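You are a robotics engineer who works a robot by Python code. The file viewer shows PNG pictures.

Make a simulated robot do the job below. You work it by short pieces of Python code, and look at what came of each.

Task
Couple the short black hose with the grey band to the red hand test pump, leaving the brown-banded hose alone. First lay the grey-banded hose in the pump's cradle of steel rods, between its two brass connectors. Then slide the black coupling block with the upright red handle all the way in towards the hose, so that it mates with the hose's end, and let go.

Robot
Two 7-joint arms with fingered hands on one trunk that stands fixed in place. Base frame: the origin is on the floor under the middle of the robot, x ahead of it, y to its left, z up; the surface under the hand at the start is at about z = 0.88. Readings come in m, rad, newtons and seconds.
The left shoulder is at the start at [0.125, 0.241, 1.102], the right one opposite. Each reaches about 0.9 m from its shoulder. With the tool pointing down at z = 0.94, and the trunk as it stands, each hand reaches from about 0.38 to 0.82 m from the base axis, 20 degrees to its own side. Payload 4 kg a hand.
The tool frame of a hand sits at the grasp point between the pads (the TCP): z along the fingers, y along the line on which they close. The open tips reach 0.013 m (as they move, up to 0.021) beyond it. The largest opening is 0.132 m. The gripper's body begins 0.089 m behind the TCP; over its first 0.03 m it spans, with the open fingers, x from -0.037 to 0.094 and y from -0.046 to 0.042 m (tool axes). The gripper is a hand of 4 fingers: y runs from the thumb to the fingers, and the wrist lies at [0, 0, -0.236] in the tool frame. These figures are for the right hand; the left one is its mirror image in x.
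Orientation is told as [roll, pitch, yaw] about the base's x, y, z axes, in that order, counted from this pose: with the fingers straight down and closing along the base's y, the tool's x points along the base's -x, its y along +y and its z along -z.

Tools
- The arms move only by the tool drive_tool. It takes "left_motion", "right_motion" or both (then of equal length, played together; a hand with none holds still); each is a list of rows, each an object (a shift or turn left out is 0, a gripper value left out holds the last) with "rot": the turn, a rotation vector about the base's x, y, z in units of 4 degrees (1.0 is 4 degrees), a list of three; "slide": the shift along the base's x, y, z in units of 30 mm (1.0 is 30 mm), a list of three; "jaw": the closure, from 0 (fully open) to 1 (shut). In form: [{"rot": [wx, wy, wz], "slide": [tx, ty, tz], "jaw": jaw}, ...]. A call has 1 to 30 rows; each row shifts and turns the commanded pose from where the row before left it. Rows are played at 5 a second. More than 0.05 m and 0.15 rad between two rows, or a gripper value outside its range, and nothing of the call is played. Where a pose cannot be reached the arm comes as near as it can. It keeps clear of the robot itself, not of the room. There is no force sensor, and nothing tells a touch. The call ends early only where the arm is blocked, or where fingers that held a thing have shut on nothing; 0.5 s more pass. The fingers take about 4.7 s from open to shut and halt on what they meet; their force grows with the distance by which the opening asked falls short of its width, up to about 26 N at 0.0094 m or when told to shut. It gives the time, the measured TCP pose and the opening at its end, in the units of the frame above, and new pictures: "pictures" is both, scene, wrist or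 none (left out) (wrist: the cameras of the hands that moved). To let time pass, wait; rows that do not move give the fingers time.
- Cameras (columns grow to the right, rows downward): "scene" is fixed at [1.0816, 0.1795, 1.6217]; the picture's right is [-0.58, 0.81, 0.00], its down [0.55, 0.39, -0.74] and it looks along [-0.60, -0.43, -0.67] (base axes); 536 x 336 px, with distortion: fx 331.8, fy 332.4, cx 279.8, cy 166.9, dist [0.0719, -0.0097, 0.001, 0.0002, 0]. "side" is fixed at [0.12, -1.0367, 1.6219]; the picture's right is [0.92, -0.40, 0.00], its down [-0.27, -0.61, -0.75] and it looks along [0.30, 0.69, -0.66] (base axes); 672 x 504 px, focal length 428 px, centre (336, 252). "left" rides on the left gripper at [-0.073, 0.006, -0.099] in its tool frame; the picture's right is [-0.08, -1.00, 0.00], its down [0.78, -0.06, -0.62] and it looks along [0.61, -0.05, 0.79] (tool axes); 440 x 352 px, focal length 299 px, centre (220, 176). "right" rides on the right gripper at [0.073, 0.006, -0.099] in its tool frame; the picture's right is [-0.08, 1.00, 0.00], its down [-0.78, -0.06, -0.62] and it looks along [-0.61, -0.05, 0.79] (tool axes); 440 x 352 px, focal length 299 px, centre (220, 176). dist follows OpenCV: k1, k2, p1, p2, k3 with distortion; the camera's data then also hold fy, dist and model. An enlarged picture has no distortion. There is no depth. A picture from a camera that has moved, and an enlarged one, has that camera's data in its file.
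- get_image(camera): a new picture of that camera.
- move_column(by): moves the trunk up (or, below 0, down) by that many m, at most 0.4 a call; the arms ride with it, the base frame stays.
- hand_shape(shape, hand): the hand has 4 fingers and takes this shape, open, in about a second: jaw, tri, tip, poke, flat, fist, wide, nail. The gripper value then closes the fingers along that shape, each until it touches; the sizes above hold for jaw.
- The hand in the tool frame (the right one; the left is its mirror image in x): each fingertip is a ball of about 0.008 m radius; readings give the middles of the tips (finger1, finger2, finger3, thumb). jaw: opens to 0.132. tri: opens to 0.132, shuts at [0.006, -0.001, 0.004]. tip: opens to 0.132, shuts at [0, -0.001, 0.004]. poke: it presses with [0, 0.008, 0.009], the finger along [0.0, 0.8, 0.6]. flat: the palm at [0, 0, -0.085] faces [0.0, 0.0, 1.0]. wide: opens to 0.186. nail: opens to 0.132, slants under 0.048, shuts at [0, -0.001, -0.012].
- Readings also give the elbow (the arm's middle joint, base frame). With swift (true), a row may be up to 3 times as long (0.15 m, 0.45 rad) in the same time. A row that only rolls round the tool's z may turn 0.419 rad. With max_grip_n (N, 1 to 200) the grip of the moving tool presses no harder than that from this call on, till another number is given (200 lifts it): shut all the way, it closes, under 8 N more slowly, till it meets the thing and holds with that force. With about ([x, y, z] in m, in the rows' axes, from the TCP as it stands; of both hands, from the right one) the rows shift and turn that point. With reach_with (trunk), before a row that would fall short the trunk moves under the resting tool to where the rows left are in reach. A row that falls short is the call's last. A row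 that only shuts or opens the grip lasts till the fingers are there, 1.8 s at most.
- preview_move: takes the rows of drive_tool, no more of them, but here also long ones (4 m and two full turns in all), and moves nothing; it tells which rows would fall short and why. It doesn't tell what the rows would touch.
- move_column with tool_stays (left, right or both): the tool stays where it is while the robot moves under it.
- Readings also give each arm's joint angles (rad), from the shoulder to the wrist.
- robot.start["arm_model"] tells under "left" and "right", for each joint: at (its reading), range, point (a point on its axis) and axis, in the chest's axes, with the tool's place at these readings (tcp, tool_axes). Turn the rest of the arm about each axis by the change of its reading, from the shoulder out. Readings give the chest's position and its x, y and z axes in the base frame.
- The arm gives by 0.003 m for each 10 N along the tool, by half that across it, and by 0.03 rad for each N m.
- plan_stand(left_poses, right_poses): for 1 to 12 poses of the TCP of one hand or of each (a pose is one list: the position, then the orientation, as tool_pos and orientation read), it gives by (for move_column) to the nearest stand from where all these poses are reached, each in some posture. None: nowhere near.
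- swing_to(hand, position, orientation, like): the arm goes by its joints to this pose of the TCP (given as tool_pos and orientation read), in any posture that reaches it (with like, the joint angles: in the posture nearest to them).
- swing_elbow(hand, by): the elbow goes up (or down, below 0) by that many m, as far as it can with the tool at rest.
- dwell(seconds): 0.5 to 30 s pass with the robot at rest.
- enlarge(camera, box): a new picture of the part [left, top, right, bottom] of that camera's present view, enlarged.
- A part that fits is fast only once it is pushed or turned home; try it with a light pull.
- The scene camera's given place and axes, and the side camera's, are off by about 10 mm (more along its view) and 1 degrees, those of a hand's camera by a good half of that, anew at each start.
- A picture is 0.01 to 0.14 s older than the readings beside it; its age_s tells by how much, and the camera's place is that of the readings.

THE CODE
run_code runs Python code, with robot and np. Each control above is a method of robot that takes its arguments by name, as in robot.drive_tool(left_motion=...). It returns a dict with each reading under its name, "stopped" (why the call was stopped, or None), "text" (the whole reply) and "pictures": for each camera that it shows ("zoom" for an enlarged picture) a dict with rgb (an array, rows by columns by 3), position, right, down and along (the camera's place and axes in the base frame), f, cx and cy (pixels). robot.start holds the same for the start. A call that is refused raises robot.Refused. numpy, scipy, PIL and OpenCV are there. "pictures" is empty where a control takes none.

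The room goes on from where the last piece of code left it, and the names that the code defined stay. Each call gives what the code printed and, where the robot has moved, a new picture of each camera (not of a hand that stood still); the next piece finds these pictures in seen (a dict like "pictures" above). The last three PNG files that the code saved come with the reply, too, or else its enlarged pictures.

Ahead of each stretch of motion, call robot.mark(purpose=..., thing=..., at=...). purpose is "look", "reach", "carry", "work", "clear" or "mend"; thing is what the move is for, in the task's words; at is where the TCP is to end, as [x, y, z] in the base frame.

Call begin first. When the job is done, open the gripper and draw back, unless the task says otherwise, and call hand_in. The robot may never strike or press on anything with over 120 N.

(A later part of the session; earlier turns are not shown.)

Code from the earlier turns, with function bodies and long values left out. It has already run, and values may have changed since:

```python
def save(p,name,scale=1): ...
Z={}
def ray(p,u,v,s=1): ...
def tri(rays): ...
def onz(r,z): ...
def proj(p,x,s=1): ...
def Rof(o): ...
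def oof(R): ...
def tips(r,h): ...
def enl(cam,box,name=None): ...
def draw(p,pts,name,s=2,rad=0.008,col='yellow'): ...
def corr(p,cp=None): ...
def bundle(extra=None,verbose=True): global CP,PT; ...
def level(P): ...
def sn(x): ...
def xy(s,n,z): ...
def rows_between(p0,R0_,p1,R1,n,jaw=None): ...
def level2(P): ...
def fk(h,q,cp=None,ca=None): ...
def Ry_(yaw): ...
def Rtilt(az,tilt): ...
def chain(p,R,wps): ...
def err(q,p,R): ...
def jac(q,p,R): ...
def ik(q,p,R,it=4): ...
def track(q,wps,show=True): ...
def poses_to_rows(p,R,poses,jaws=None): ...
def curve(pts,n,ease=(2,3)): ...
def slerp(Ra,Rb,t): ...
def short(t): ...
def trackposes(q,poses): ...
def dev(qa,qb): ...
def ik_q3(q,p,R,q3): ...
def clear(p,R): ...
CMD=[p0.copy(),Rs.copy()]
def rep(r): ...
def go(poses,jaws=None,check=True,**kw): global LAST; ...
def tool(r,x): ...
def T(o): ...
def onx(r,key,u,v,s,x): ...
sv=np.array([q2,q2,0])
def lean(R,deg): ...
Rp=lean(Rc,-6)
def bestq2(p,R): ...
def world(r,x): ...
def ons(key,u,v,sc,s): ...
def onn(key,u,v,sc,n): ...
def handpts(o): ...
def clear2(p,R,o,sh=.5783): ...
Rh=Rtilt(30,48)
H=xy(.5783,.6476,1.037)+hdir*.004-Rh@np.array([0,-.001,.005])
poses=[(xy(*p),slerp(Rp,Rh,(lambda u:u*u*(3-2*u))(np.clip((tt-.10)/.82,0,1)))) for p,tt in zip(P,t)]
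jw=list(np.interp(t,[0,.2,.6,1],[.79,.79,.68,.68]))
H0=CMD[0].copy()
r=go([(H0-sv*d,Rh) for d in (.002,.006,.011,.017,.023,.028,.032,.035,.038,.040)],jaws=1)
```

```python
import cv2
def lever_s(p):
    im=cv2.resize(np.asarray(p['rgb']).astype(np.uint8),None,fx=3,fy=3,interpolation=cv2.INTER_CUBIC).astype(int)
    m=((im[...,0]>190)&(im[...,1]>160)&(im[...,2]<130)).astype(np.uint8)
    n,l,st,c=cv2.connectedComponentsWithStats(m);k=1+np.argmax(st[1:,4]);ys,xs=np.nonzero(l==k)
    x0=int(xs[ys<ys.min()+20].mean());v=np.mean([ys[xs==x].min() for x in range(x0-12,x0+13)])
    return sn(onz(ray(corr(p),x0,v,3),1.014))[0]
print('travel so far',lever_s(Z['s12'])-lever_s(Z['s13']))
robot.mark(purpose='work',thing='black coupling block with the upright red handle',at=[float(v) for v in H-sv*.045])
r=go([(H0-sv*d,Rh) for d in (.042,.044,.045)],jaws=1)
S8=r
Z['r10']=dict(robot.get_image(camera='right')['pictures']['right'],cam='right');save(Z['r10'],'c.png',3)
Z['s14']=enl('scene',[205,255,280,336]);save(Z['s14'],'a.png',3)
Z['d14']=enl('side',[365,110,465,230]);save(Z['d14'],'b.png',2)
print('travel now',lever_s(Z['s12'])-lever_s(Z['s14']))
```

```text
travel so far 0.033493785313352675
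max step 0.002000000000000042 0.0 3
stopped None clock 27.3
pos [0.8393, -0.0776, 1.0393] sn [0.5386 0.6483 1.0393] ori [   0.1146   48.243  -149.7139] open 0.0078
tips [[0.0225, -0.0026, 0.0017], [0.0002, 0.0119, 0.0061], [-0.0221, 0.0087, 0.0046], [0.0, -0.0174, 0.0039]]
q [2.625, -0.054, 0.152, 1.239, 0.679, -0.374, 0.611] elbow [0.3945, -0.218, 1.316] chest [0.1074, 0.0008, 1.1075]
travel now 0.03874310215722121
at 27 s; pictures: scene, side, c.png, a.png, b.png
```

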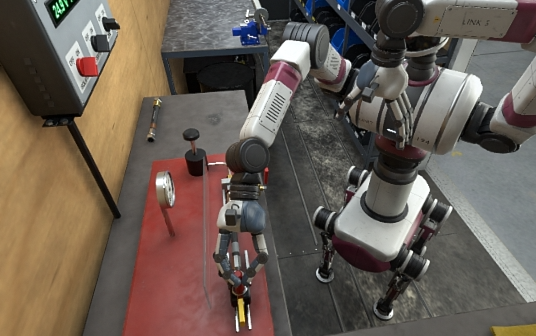

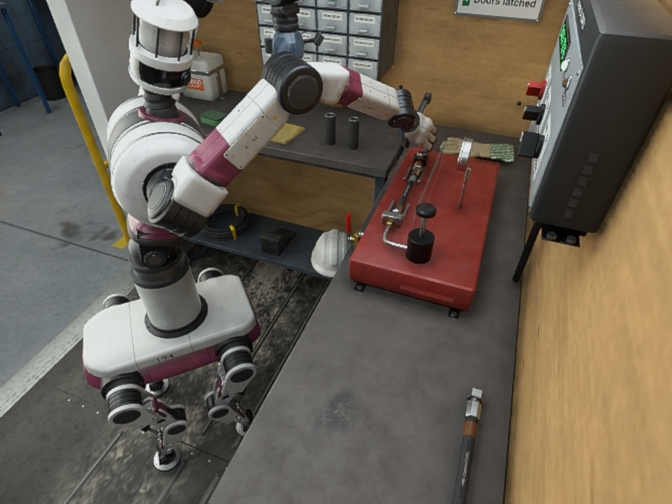

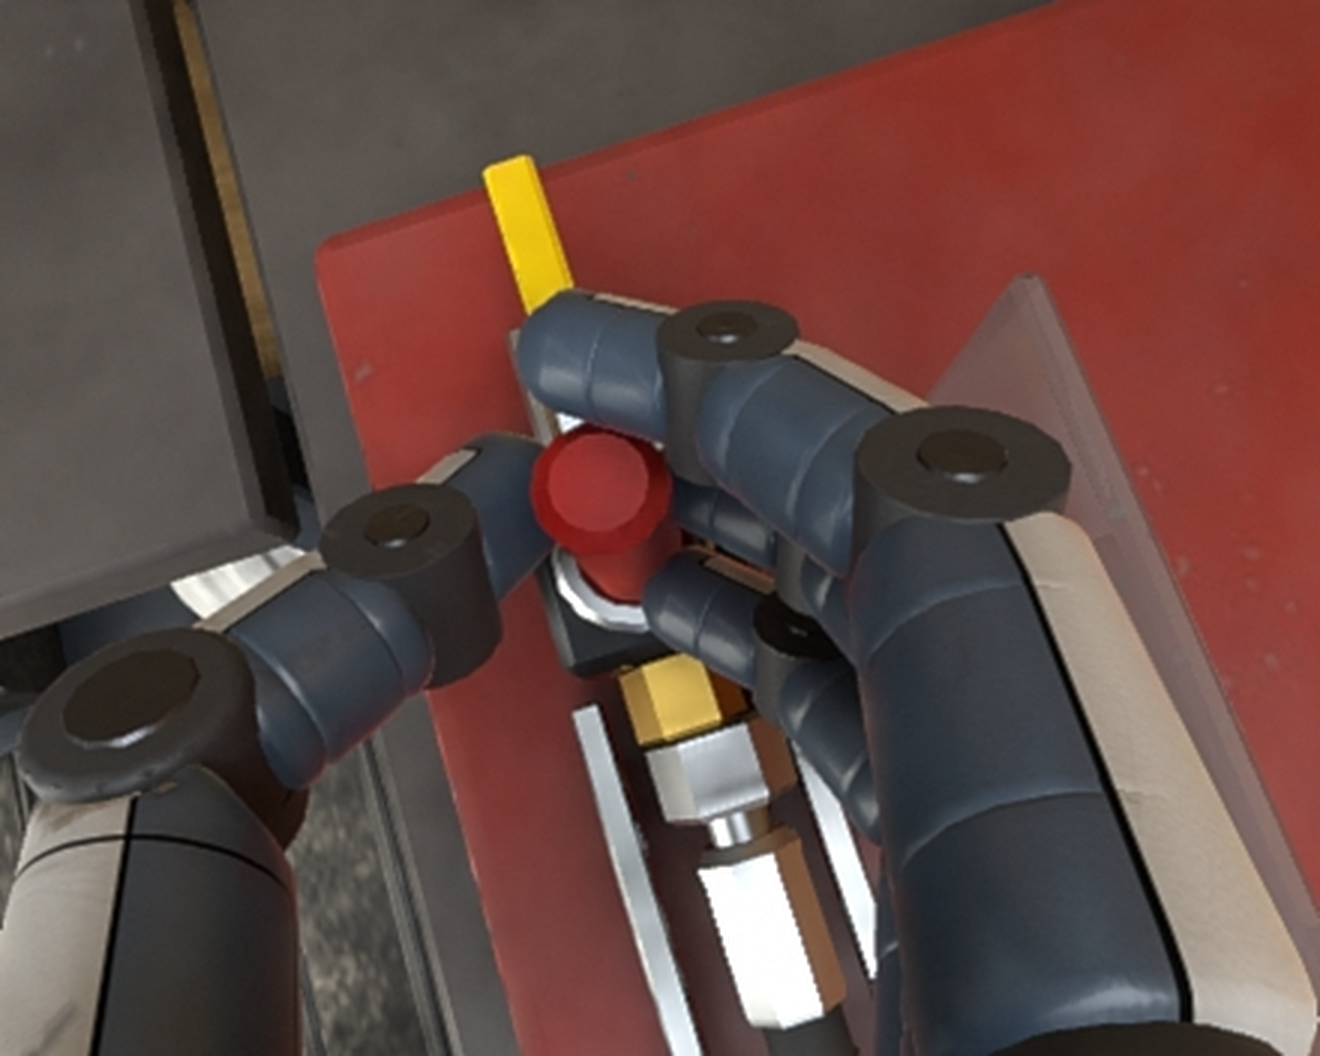

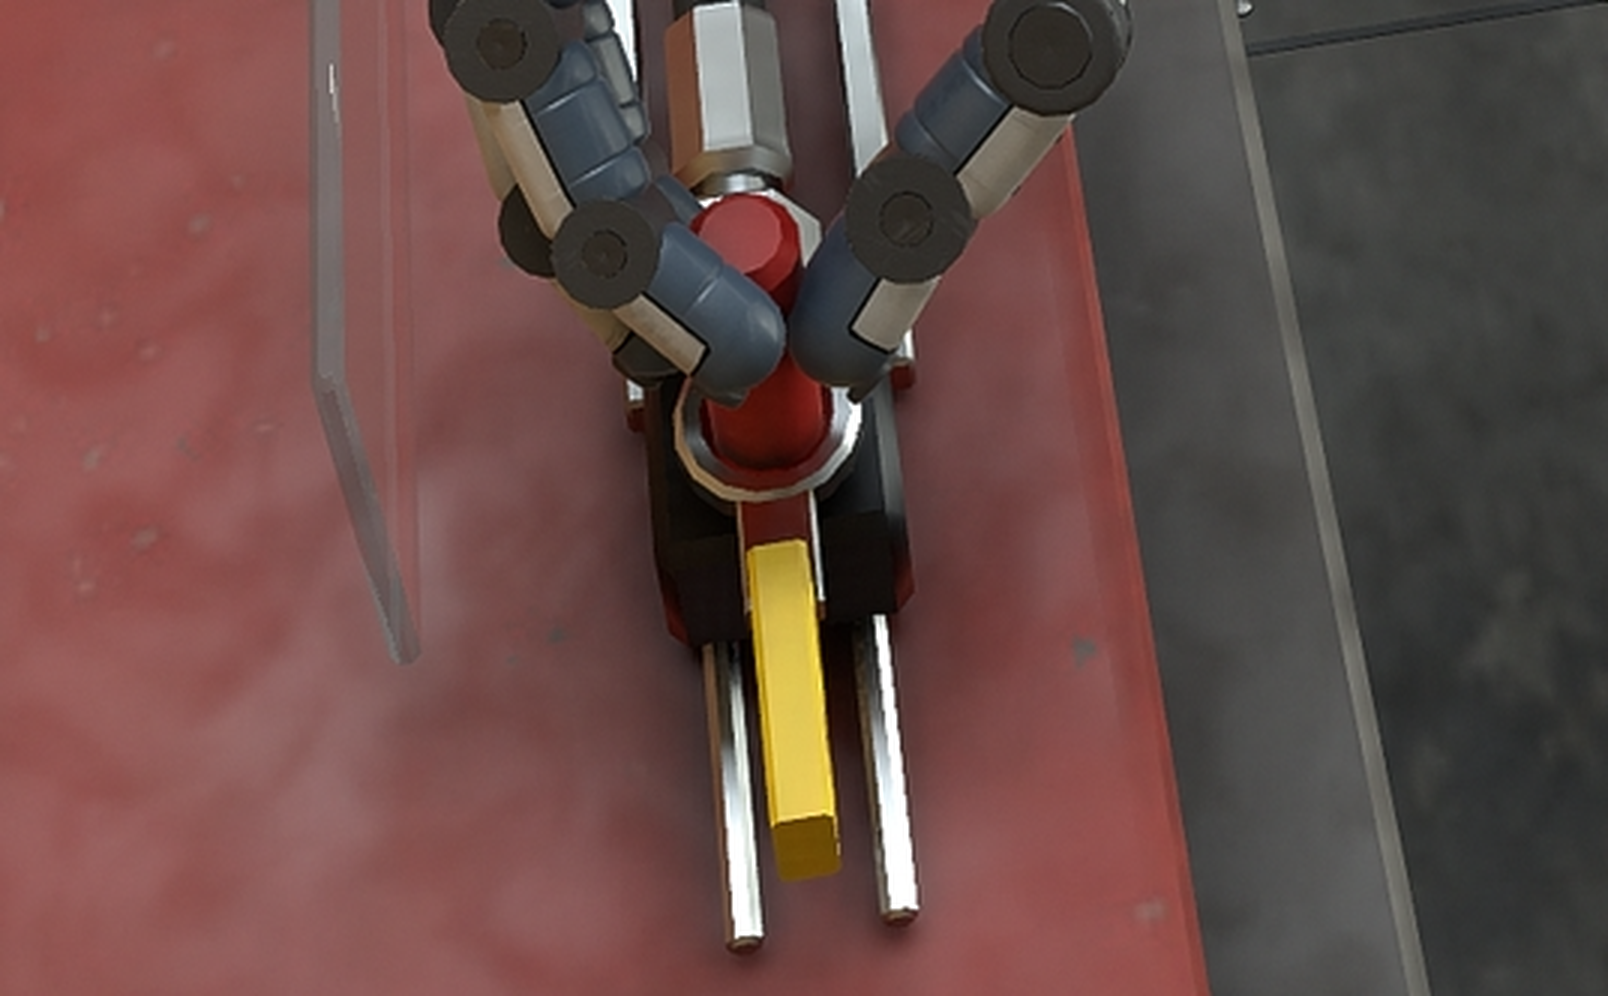

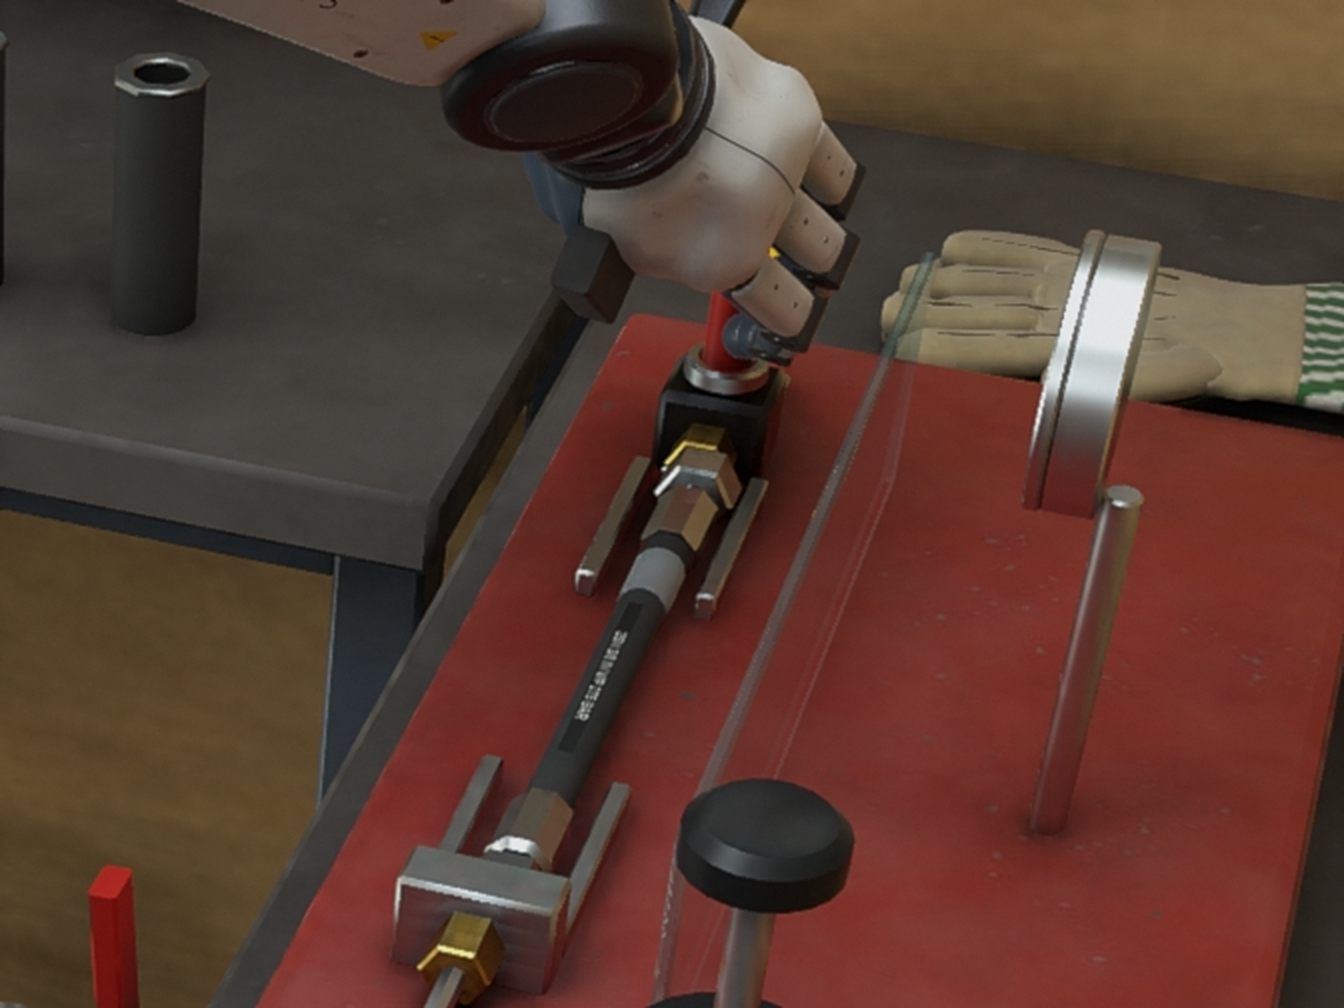

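```python
Hn=H0-sv*.045
end=Hn-Rh[:,2]*.075+xy(-.02,-.02,.075)
robot.mark(purpose='clear',thing='upright red handle of the black coupling block',at=[float(v) for v in end])
P,t=curve([Hn,Hn-Rh[:,2]*.03+[0,0,.012],end],11,ease=(2,3))
poses=[(p,Rh) for p in P];jw=list(np.interp(t,[0,.25,.6,1],[.70,.70,0,0]))
print([round(min(clear2(p,R,.132*(1-j),.539).values()),3).item() for (p,R),j in zip([(Hn,Rh)]+poses,[.7]+jw)])
r=go([(Hn,Rh)],jaws=.70)
if r and r['stopped'] is None and r['right_opening']>0.03 and min(x[1] for x in r['right_fingertips'][:3])>0.019:
    r=go(poses,jaws=jw)
S9=r
Z['r11']=dict(robot.get_image(camera='right')['pictures']['right'],cam='right');save(Z['r11'],'c.png',3)
Z['s15']=enl('scene',[205,255,280,336]);save(Z['s15'],'a.png',3)
Z['d15']=enl('side',[365,110,465,230]);save(Z['d15'],'b.png',2)
```

```text
[0.008, 0.008, 0.01, 0.019, 0.025, 0.026, 0.035, 0.051, 0.066, 0.078, 0.086, 0.09]
max step 0.0 0.0 1
stopped None clock 28.6
pos [0.8349, -0.0815, 1.0396] sn [0.5327 0.648  1.0396] ori [  -0.2292   48.1858 -149.7139] open 0.041
tips [[0.0223, 0.0281, 0.0056], [0.0003, 0.0287, 0.0054], [-0.0233, 0.0269, 0.0048], [0.0, -0.0295, 0.0035]]
q [2.63, -0.047, 0.154, 1.251, 0.677, -0.375, 0.606] elbow [0.3916, -0.2225, 1.3203] chest [0.1064, -0.0001, 1.1087]
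max step 0.017621019791154602 0.0 11
stopped None clock 31.3
pos [0.759, -0.1108, 1.1654] sn [0.4583 0.615  1.1654] ori [   0.1719   48.1858 -149.7139] open 0.1322
tips [[0.0232, 0.0741, 0.0049], [0.0003, 0.0742, 0.0057], [-0.0229, 0.0745, 0.005], [-0.0001, -0.0752, 0.0041]]
q [2.96, 0.148, 0.309, 1.468, 0.093, -0.461, 1.082] elbow [0.3083, -0.2832, 1.3936] chest [0.1062, -0.0001, 1.1088]
at 31 s; pictures: scene, right, side, c.png, a.png, b.png
```

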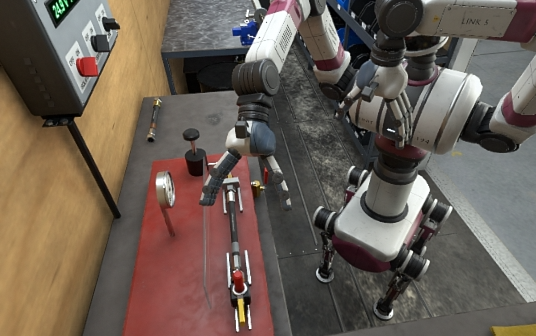

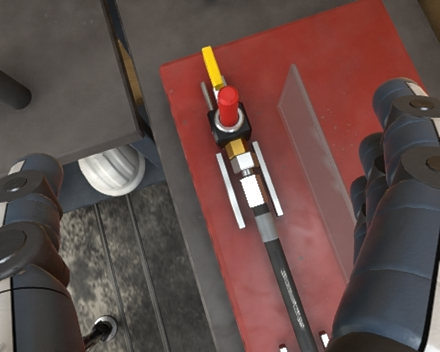

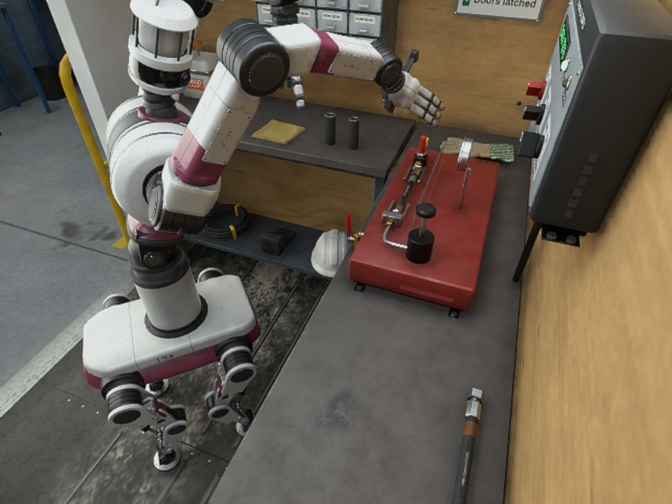

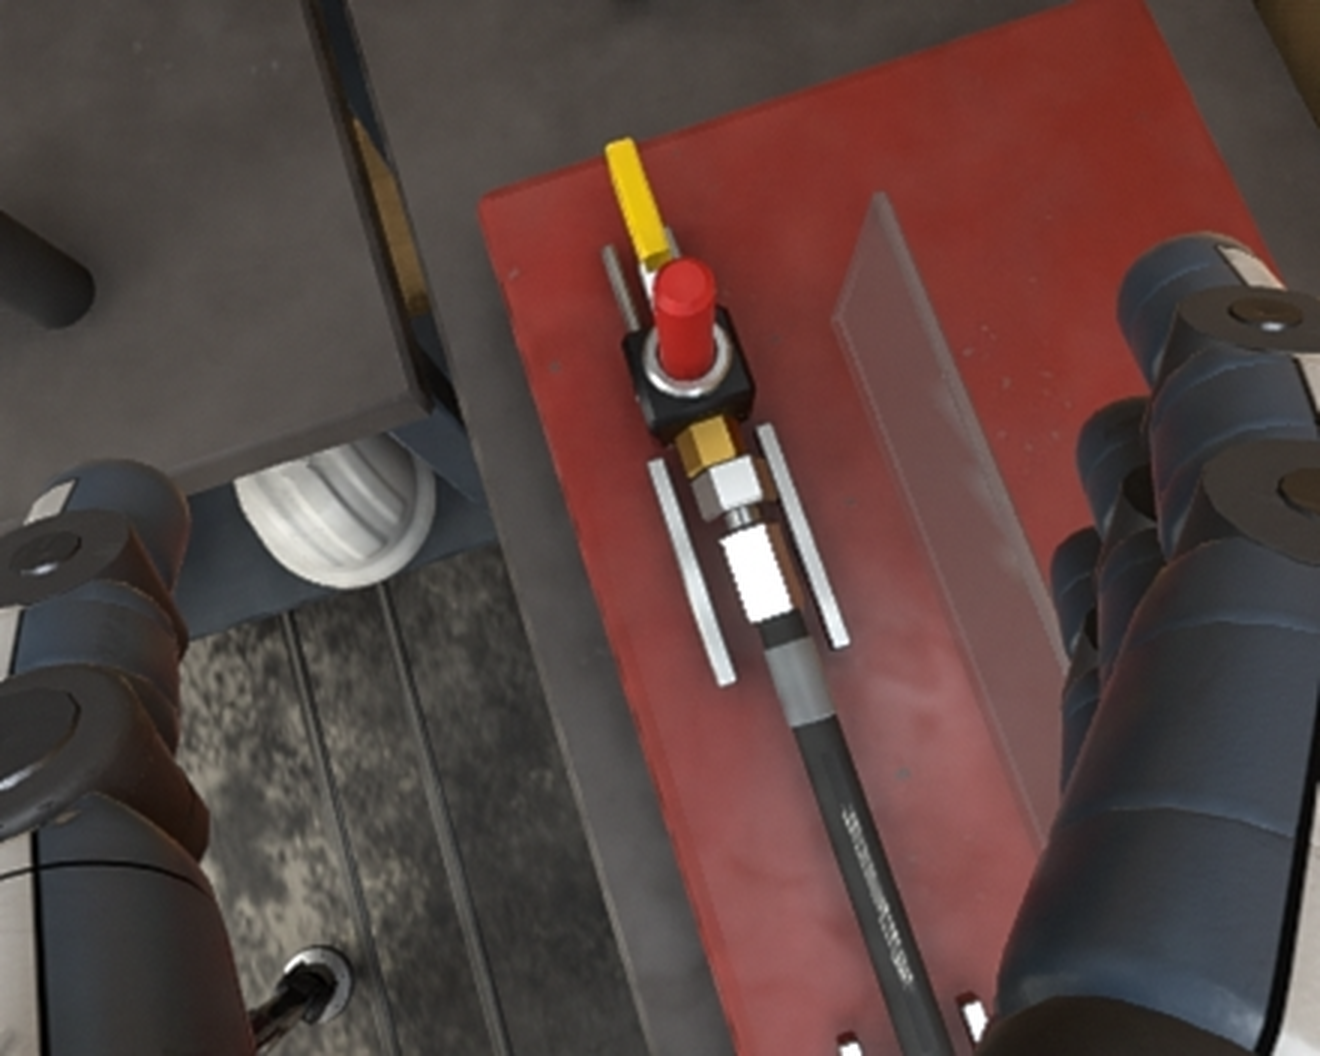

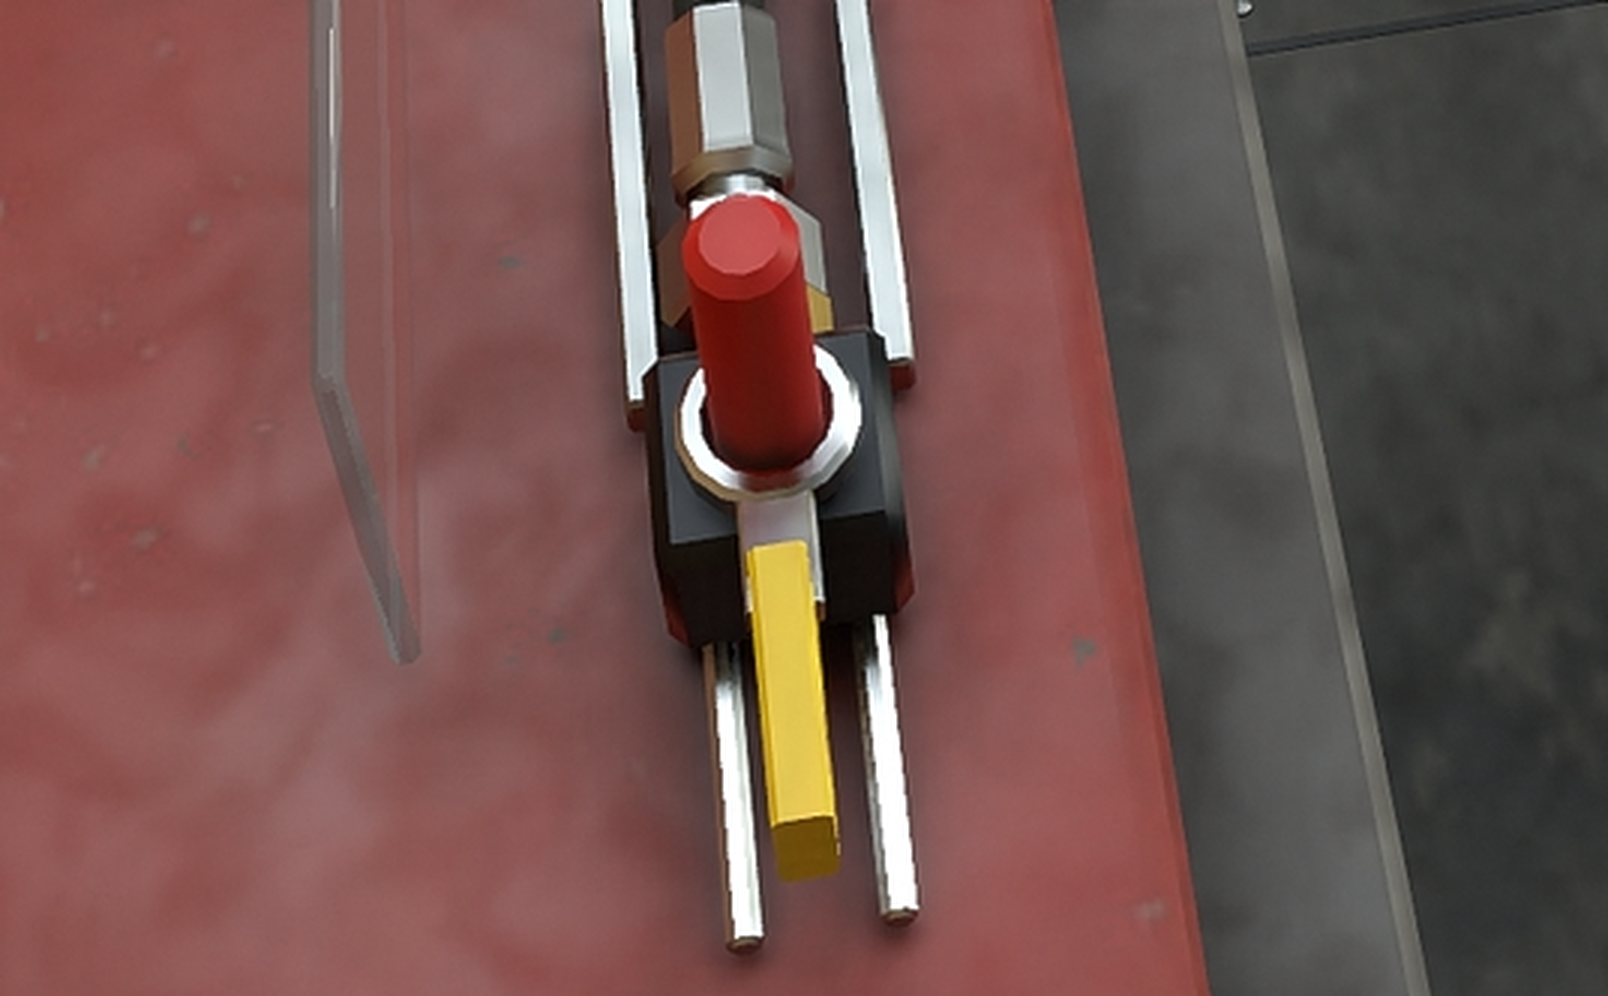

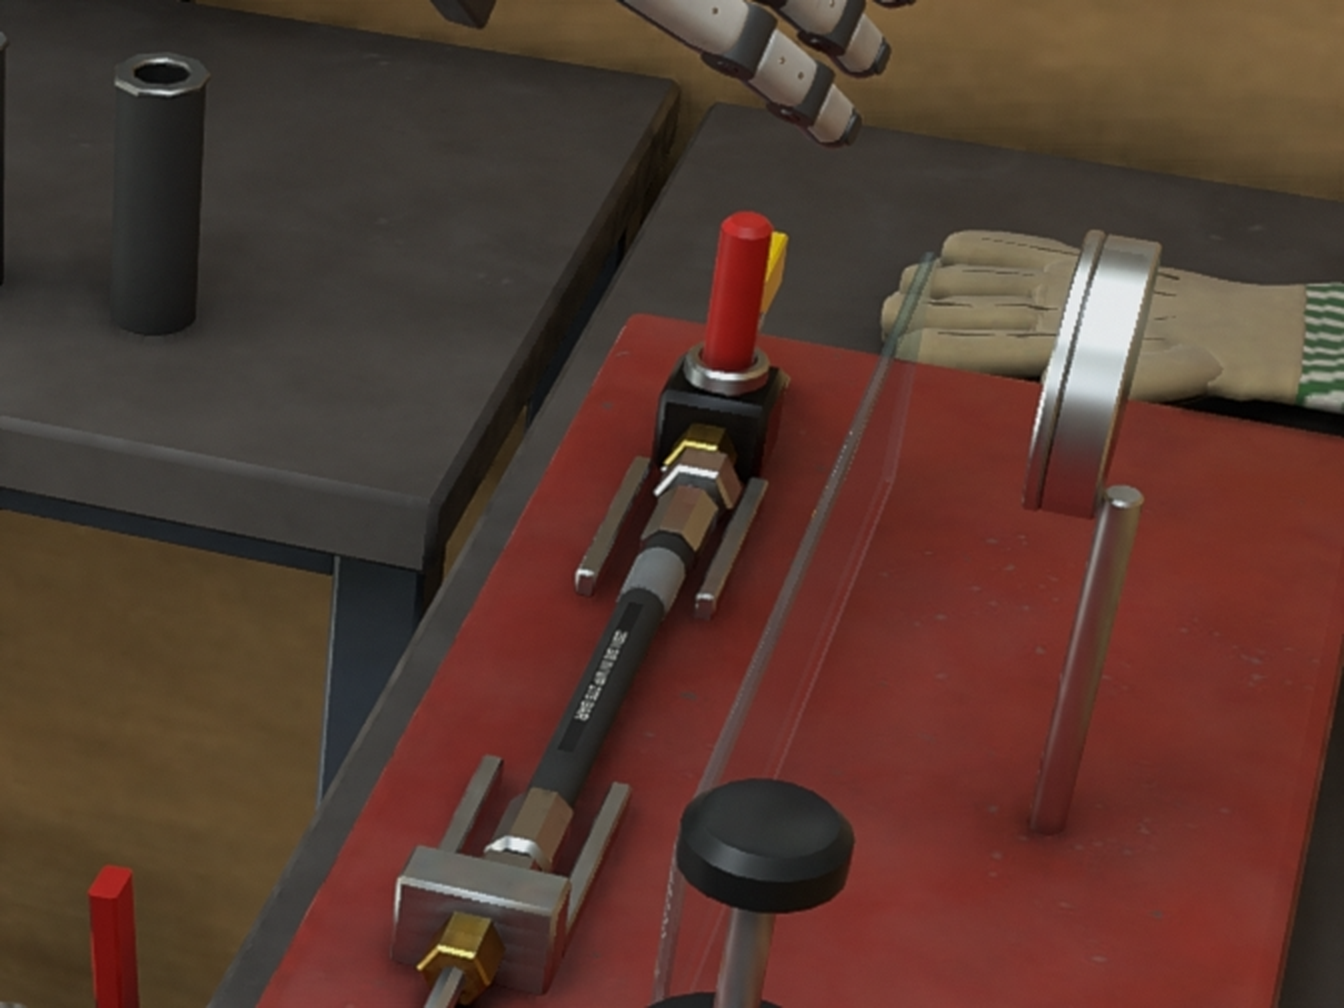

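```python
x,e=T([('s15',740,237,3),('d15',747,220,2)]);print('handle now',sn(x),'travel',sn(PT['handle'])[0]-sn(x)[0])
save(enl('scene',[195,150,285,225]),'a.png',2);save(enl('scene',[135,88,225,150]),'b.png',2);save(enl('right',[195,100,285,200]),'c.png',2)
```

```text
handle now [0.5408 0.6476 1.0548] travel 0.037507874369608674
at 31 s; pictures: a.png, b.png, c.png
```

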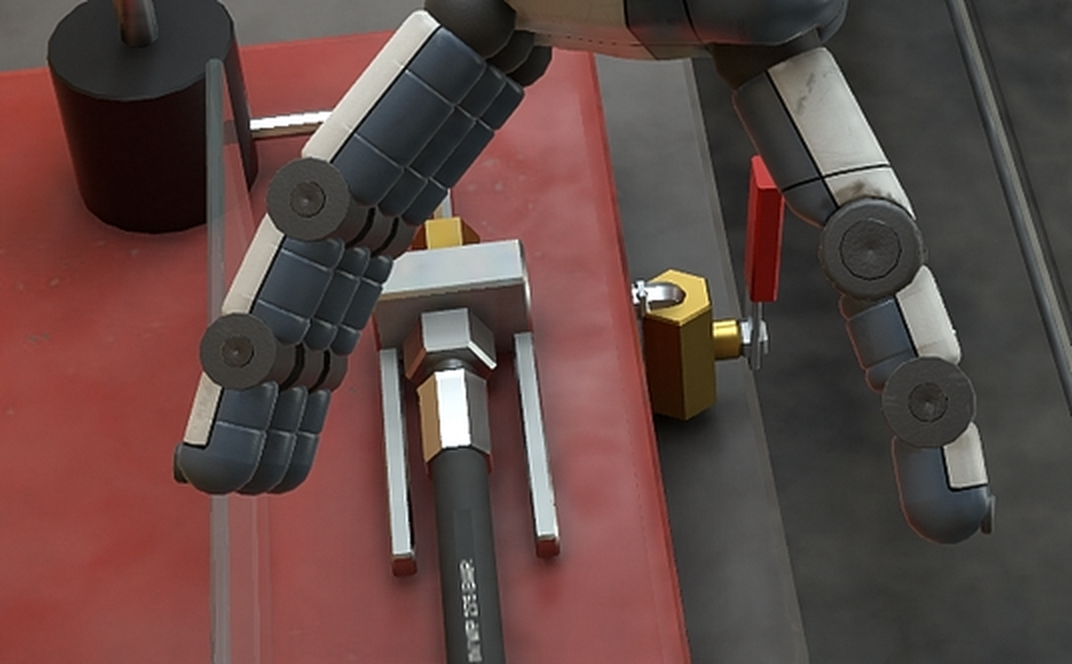

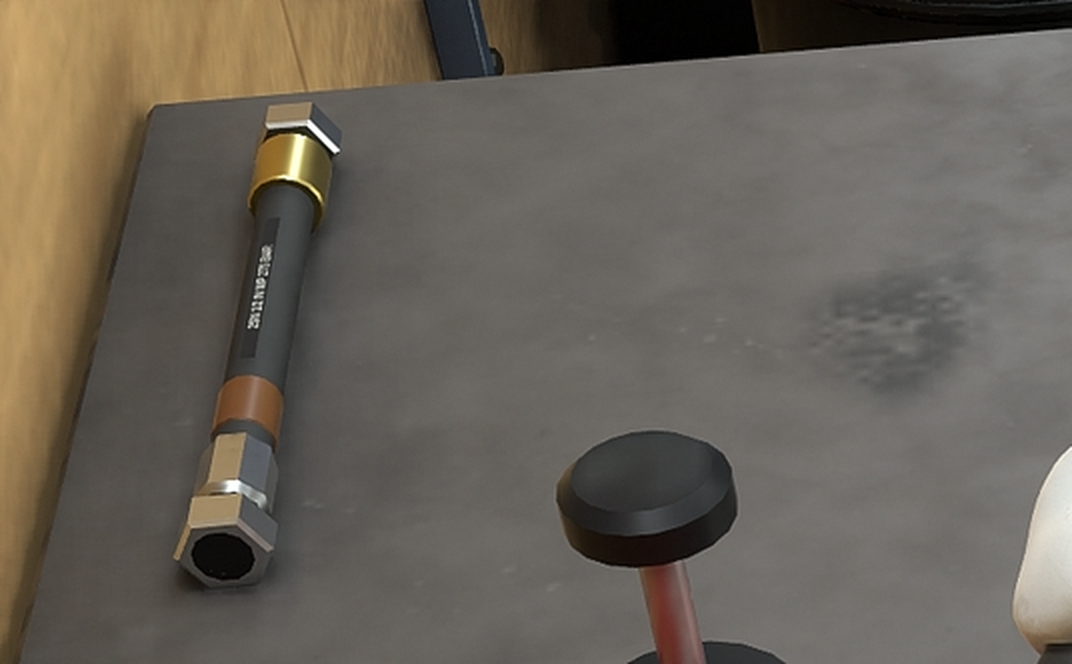

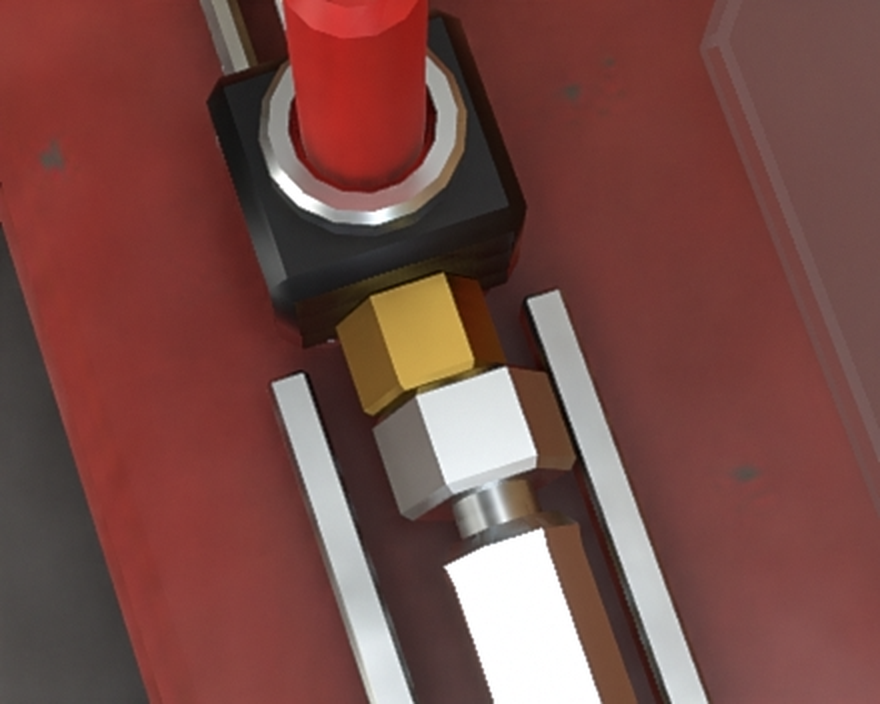

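```python
p=corr(Z['s2'])
print('nut top rear edge',sn(onz(ray(p,444,310,2),.9835)),'block face, foot',sn(onz(ray(p,505,353,2),.96)),'rod meets face',sn(onz(ray(p,522,334,2),.969)),sn(onz(ray(p,388,350,2),.969)))
save(enl('scene',[205,168,260,208]),'a.png',3)
```

```text
nut top rear edge [0.2253 0.6502 0.9835] block face, foot [0.224  0.6331 0.96  ] rod meets face [0.2255 0.6271 0.969 ] [0.2253 0.6691 0.969 ]
at 31 s; pictures: a.png
```

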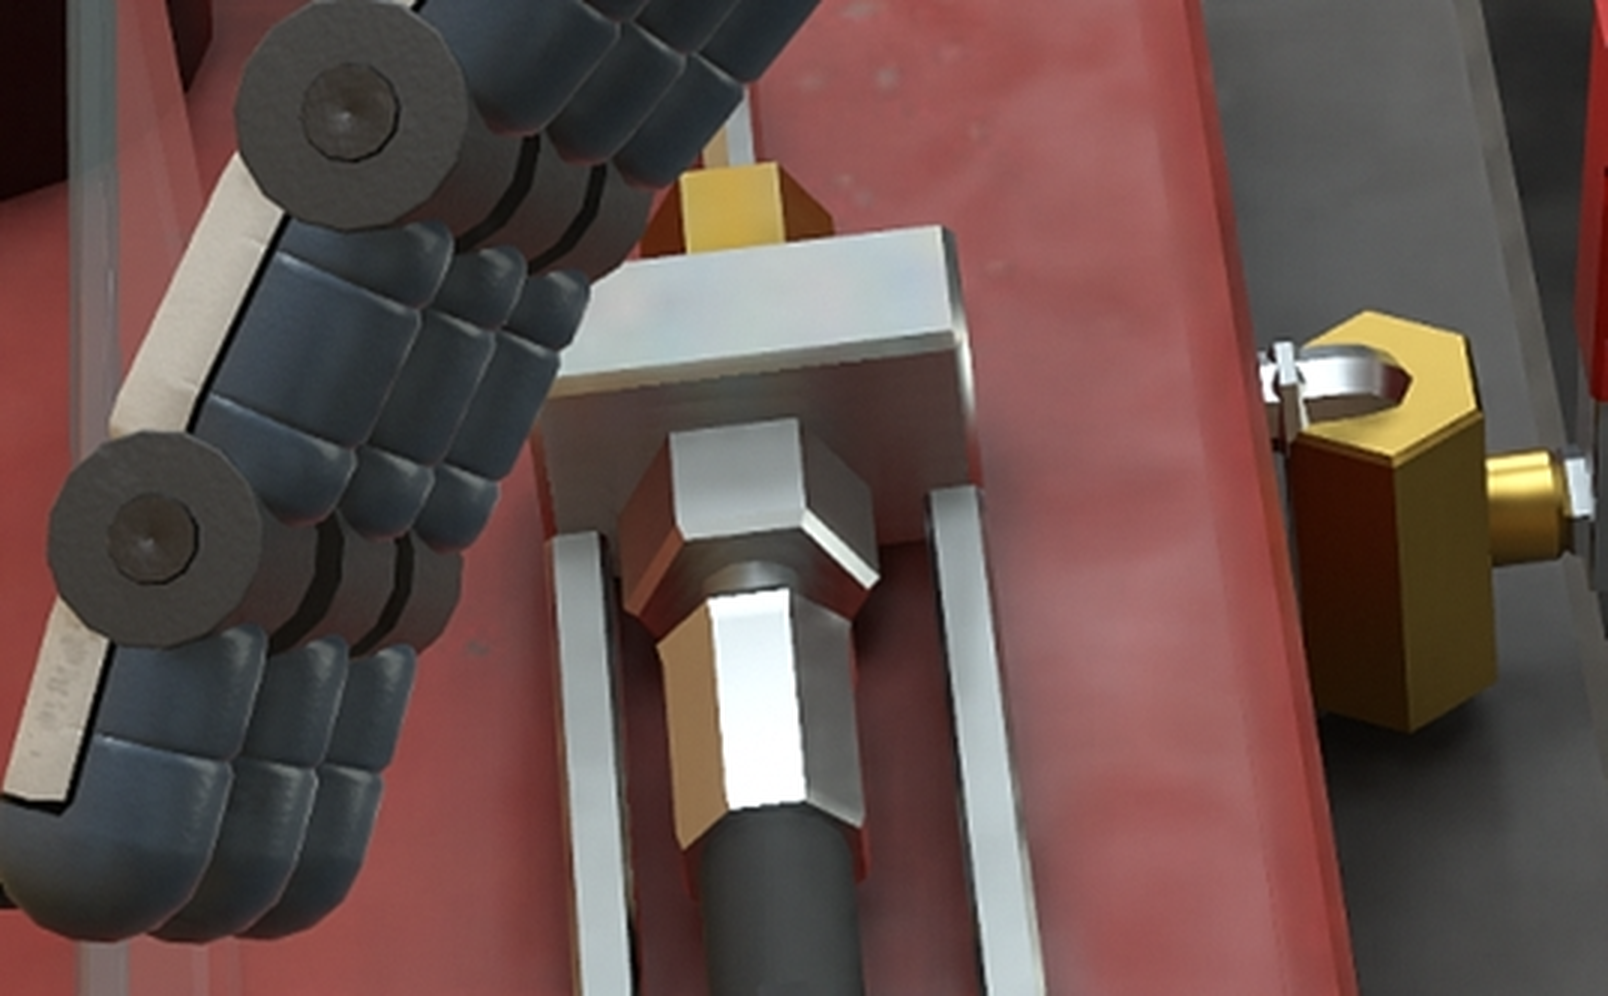

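Request:
hand_in()

```text
Handed in.
```

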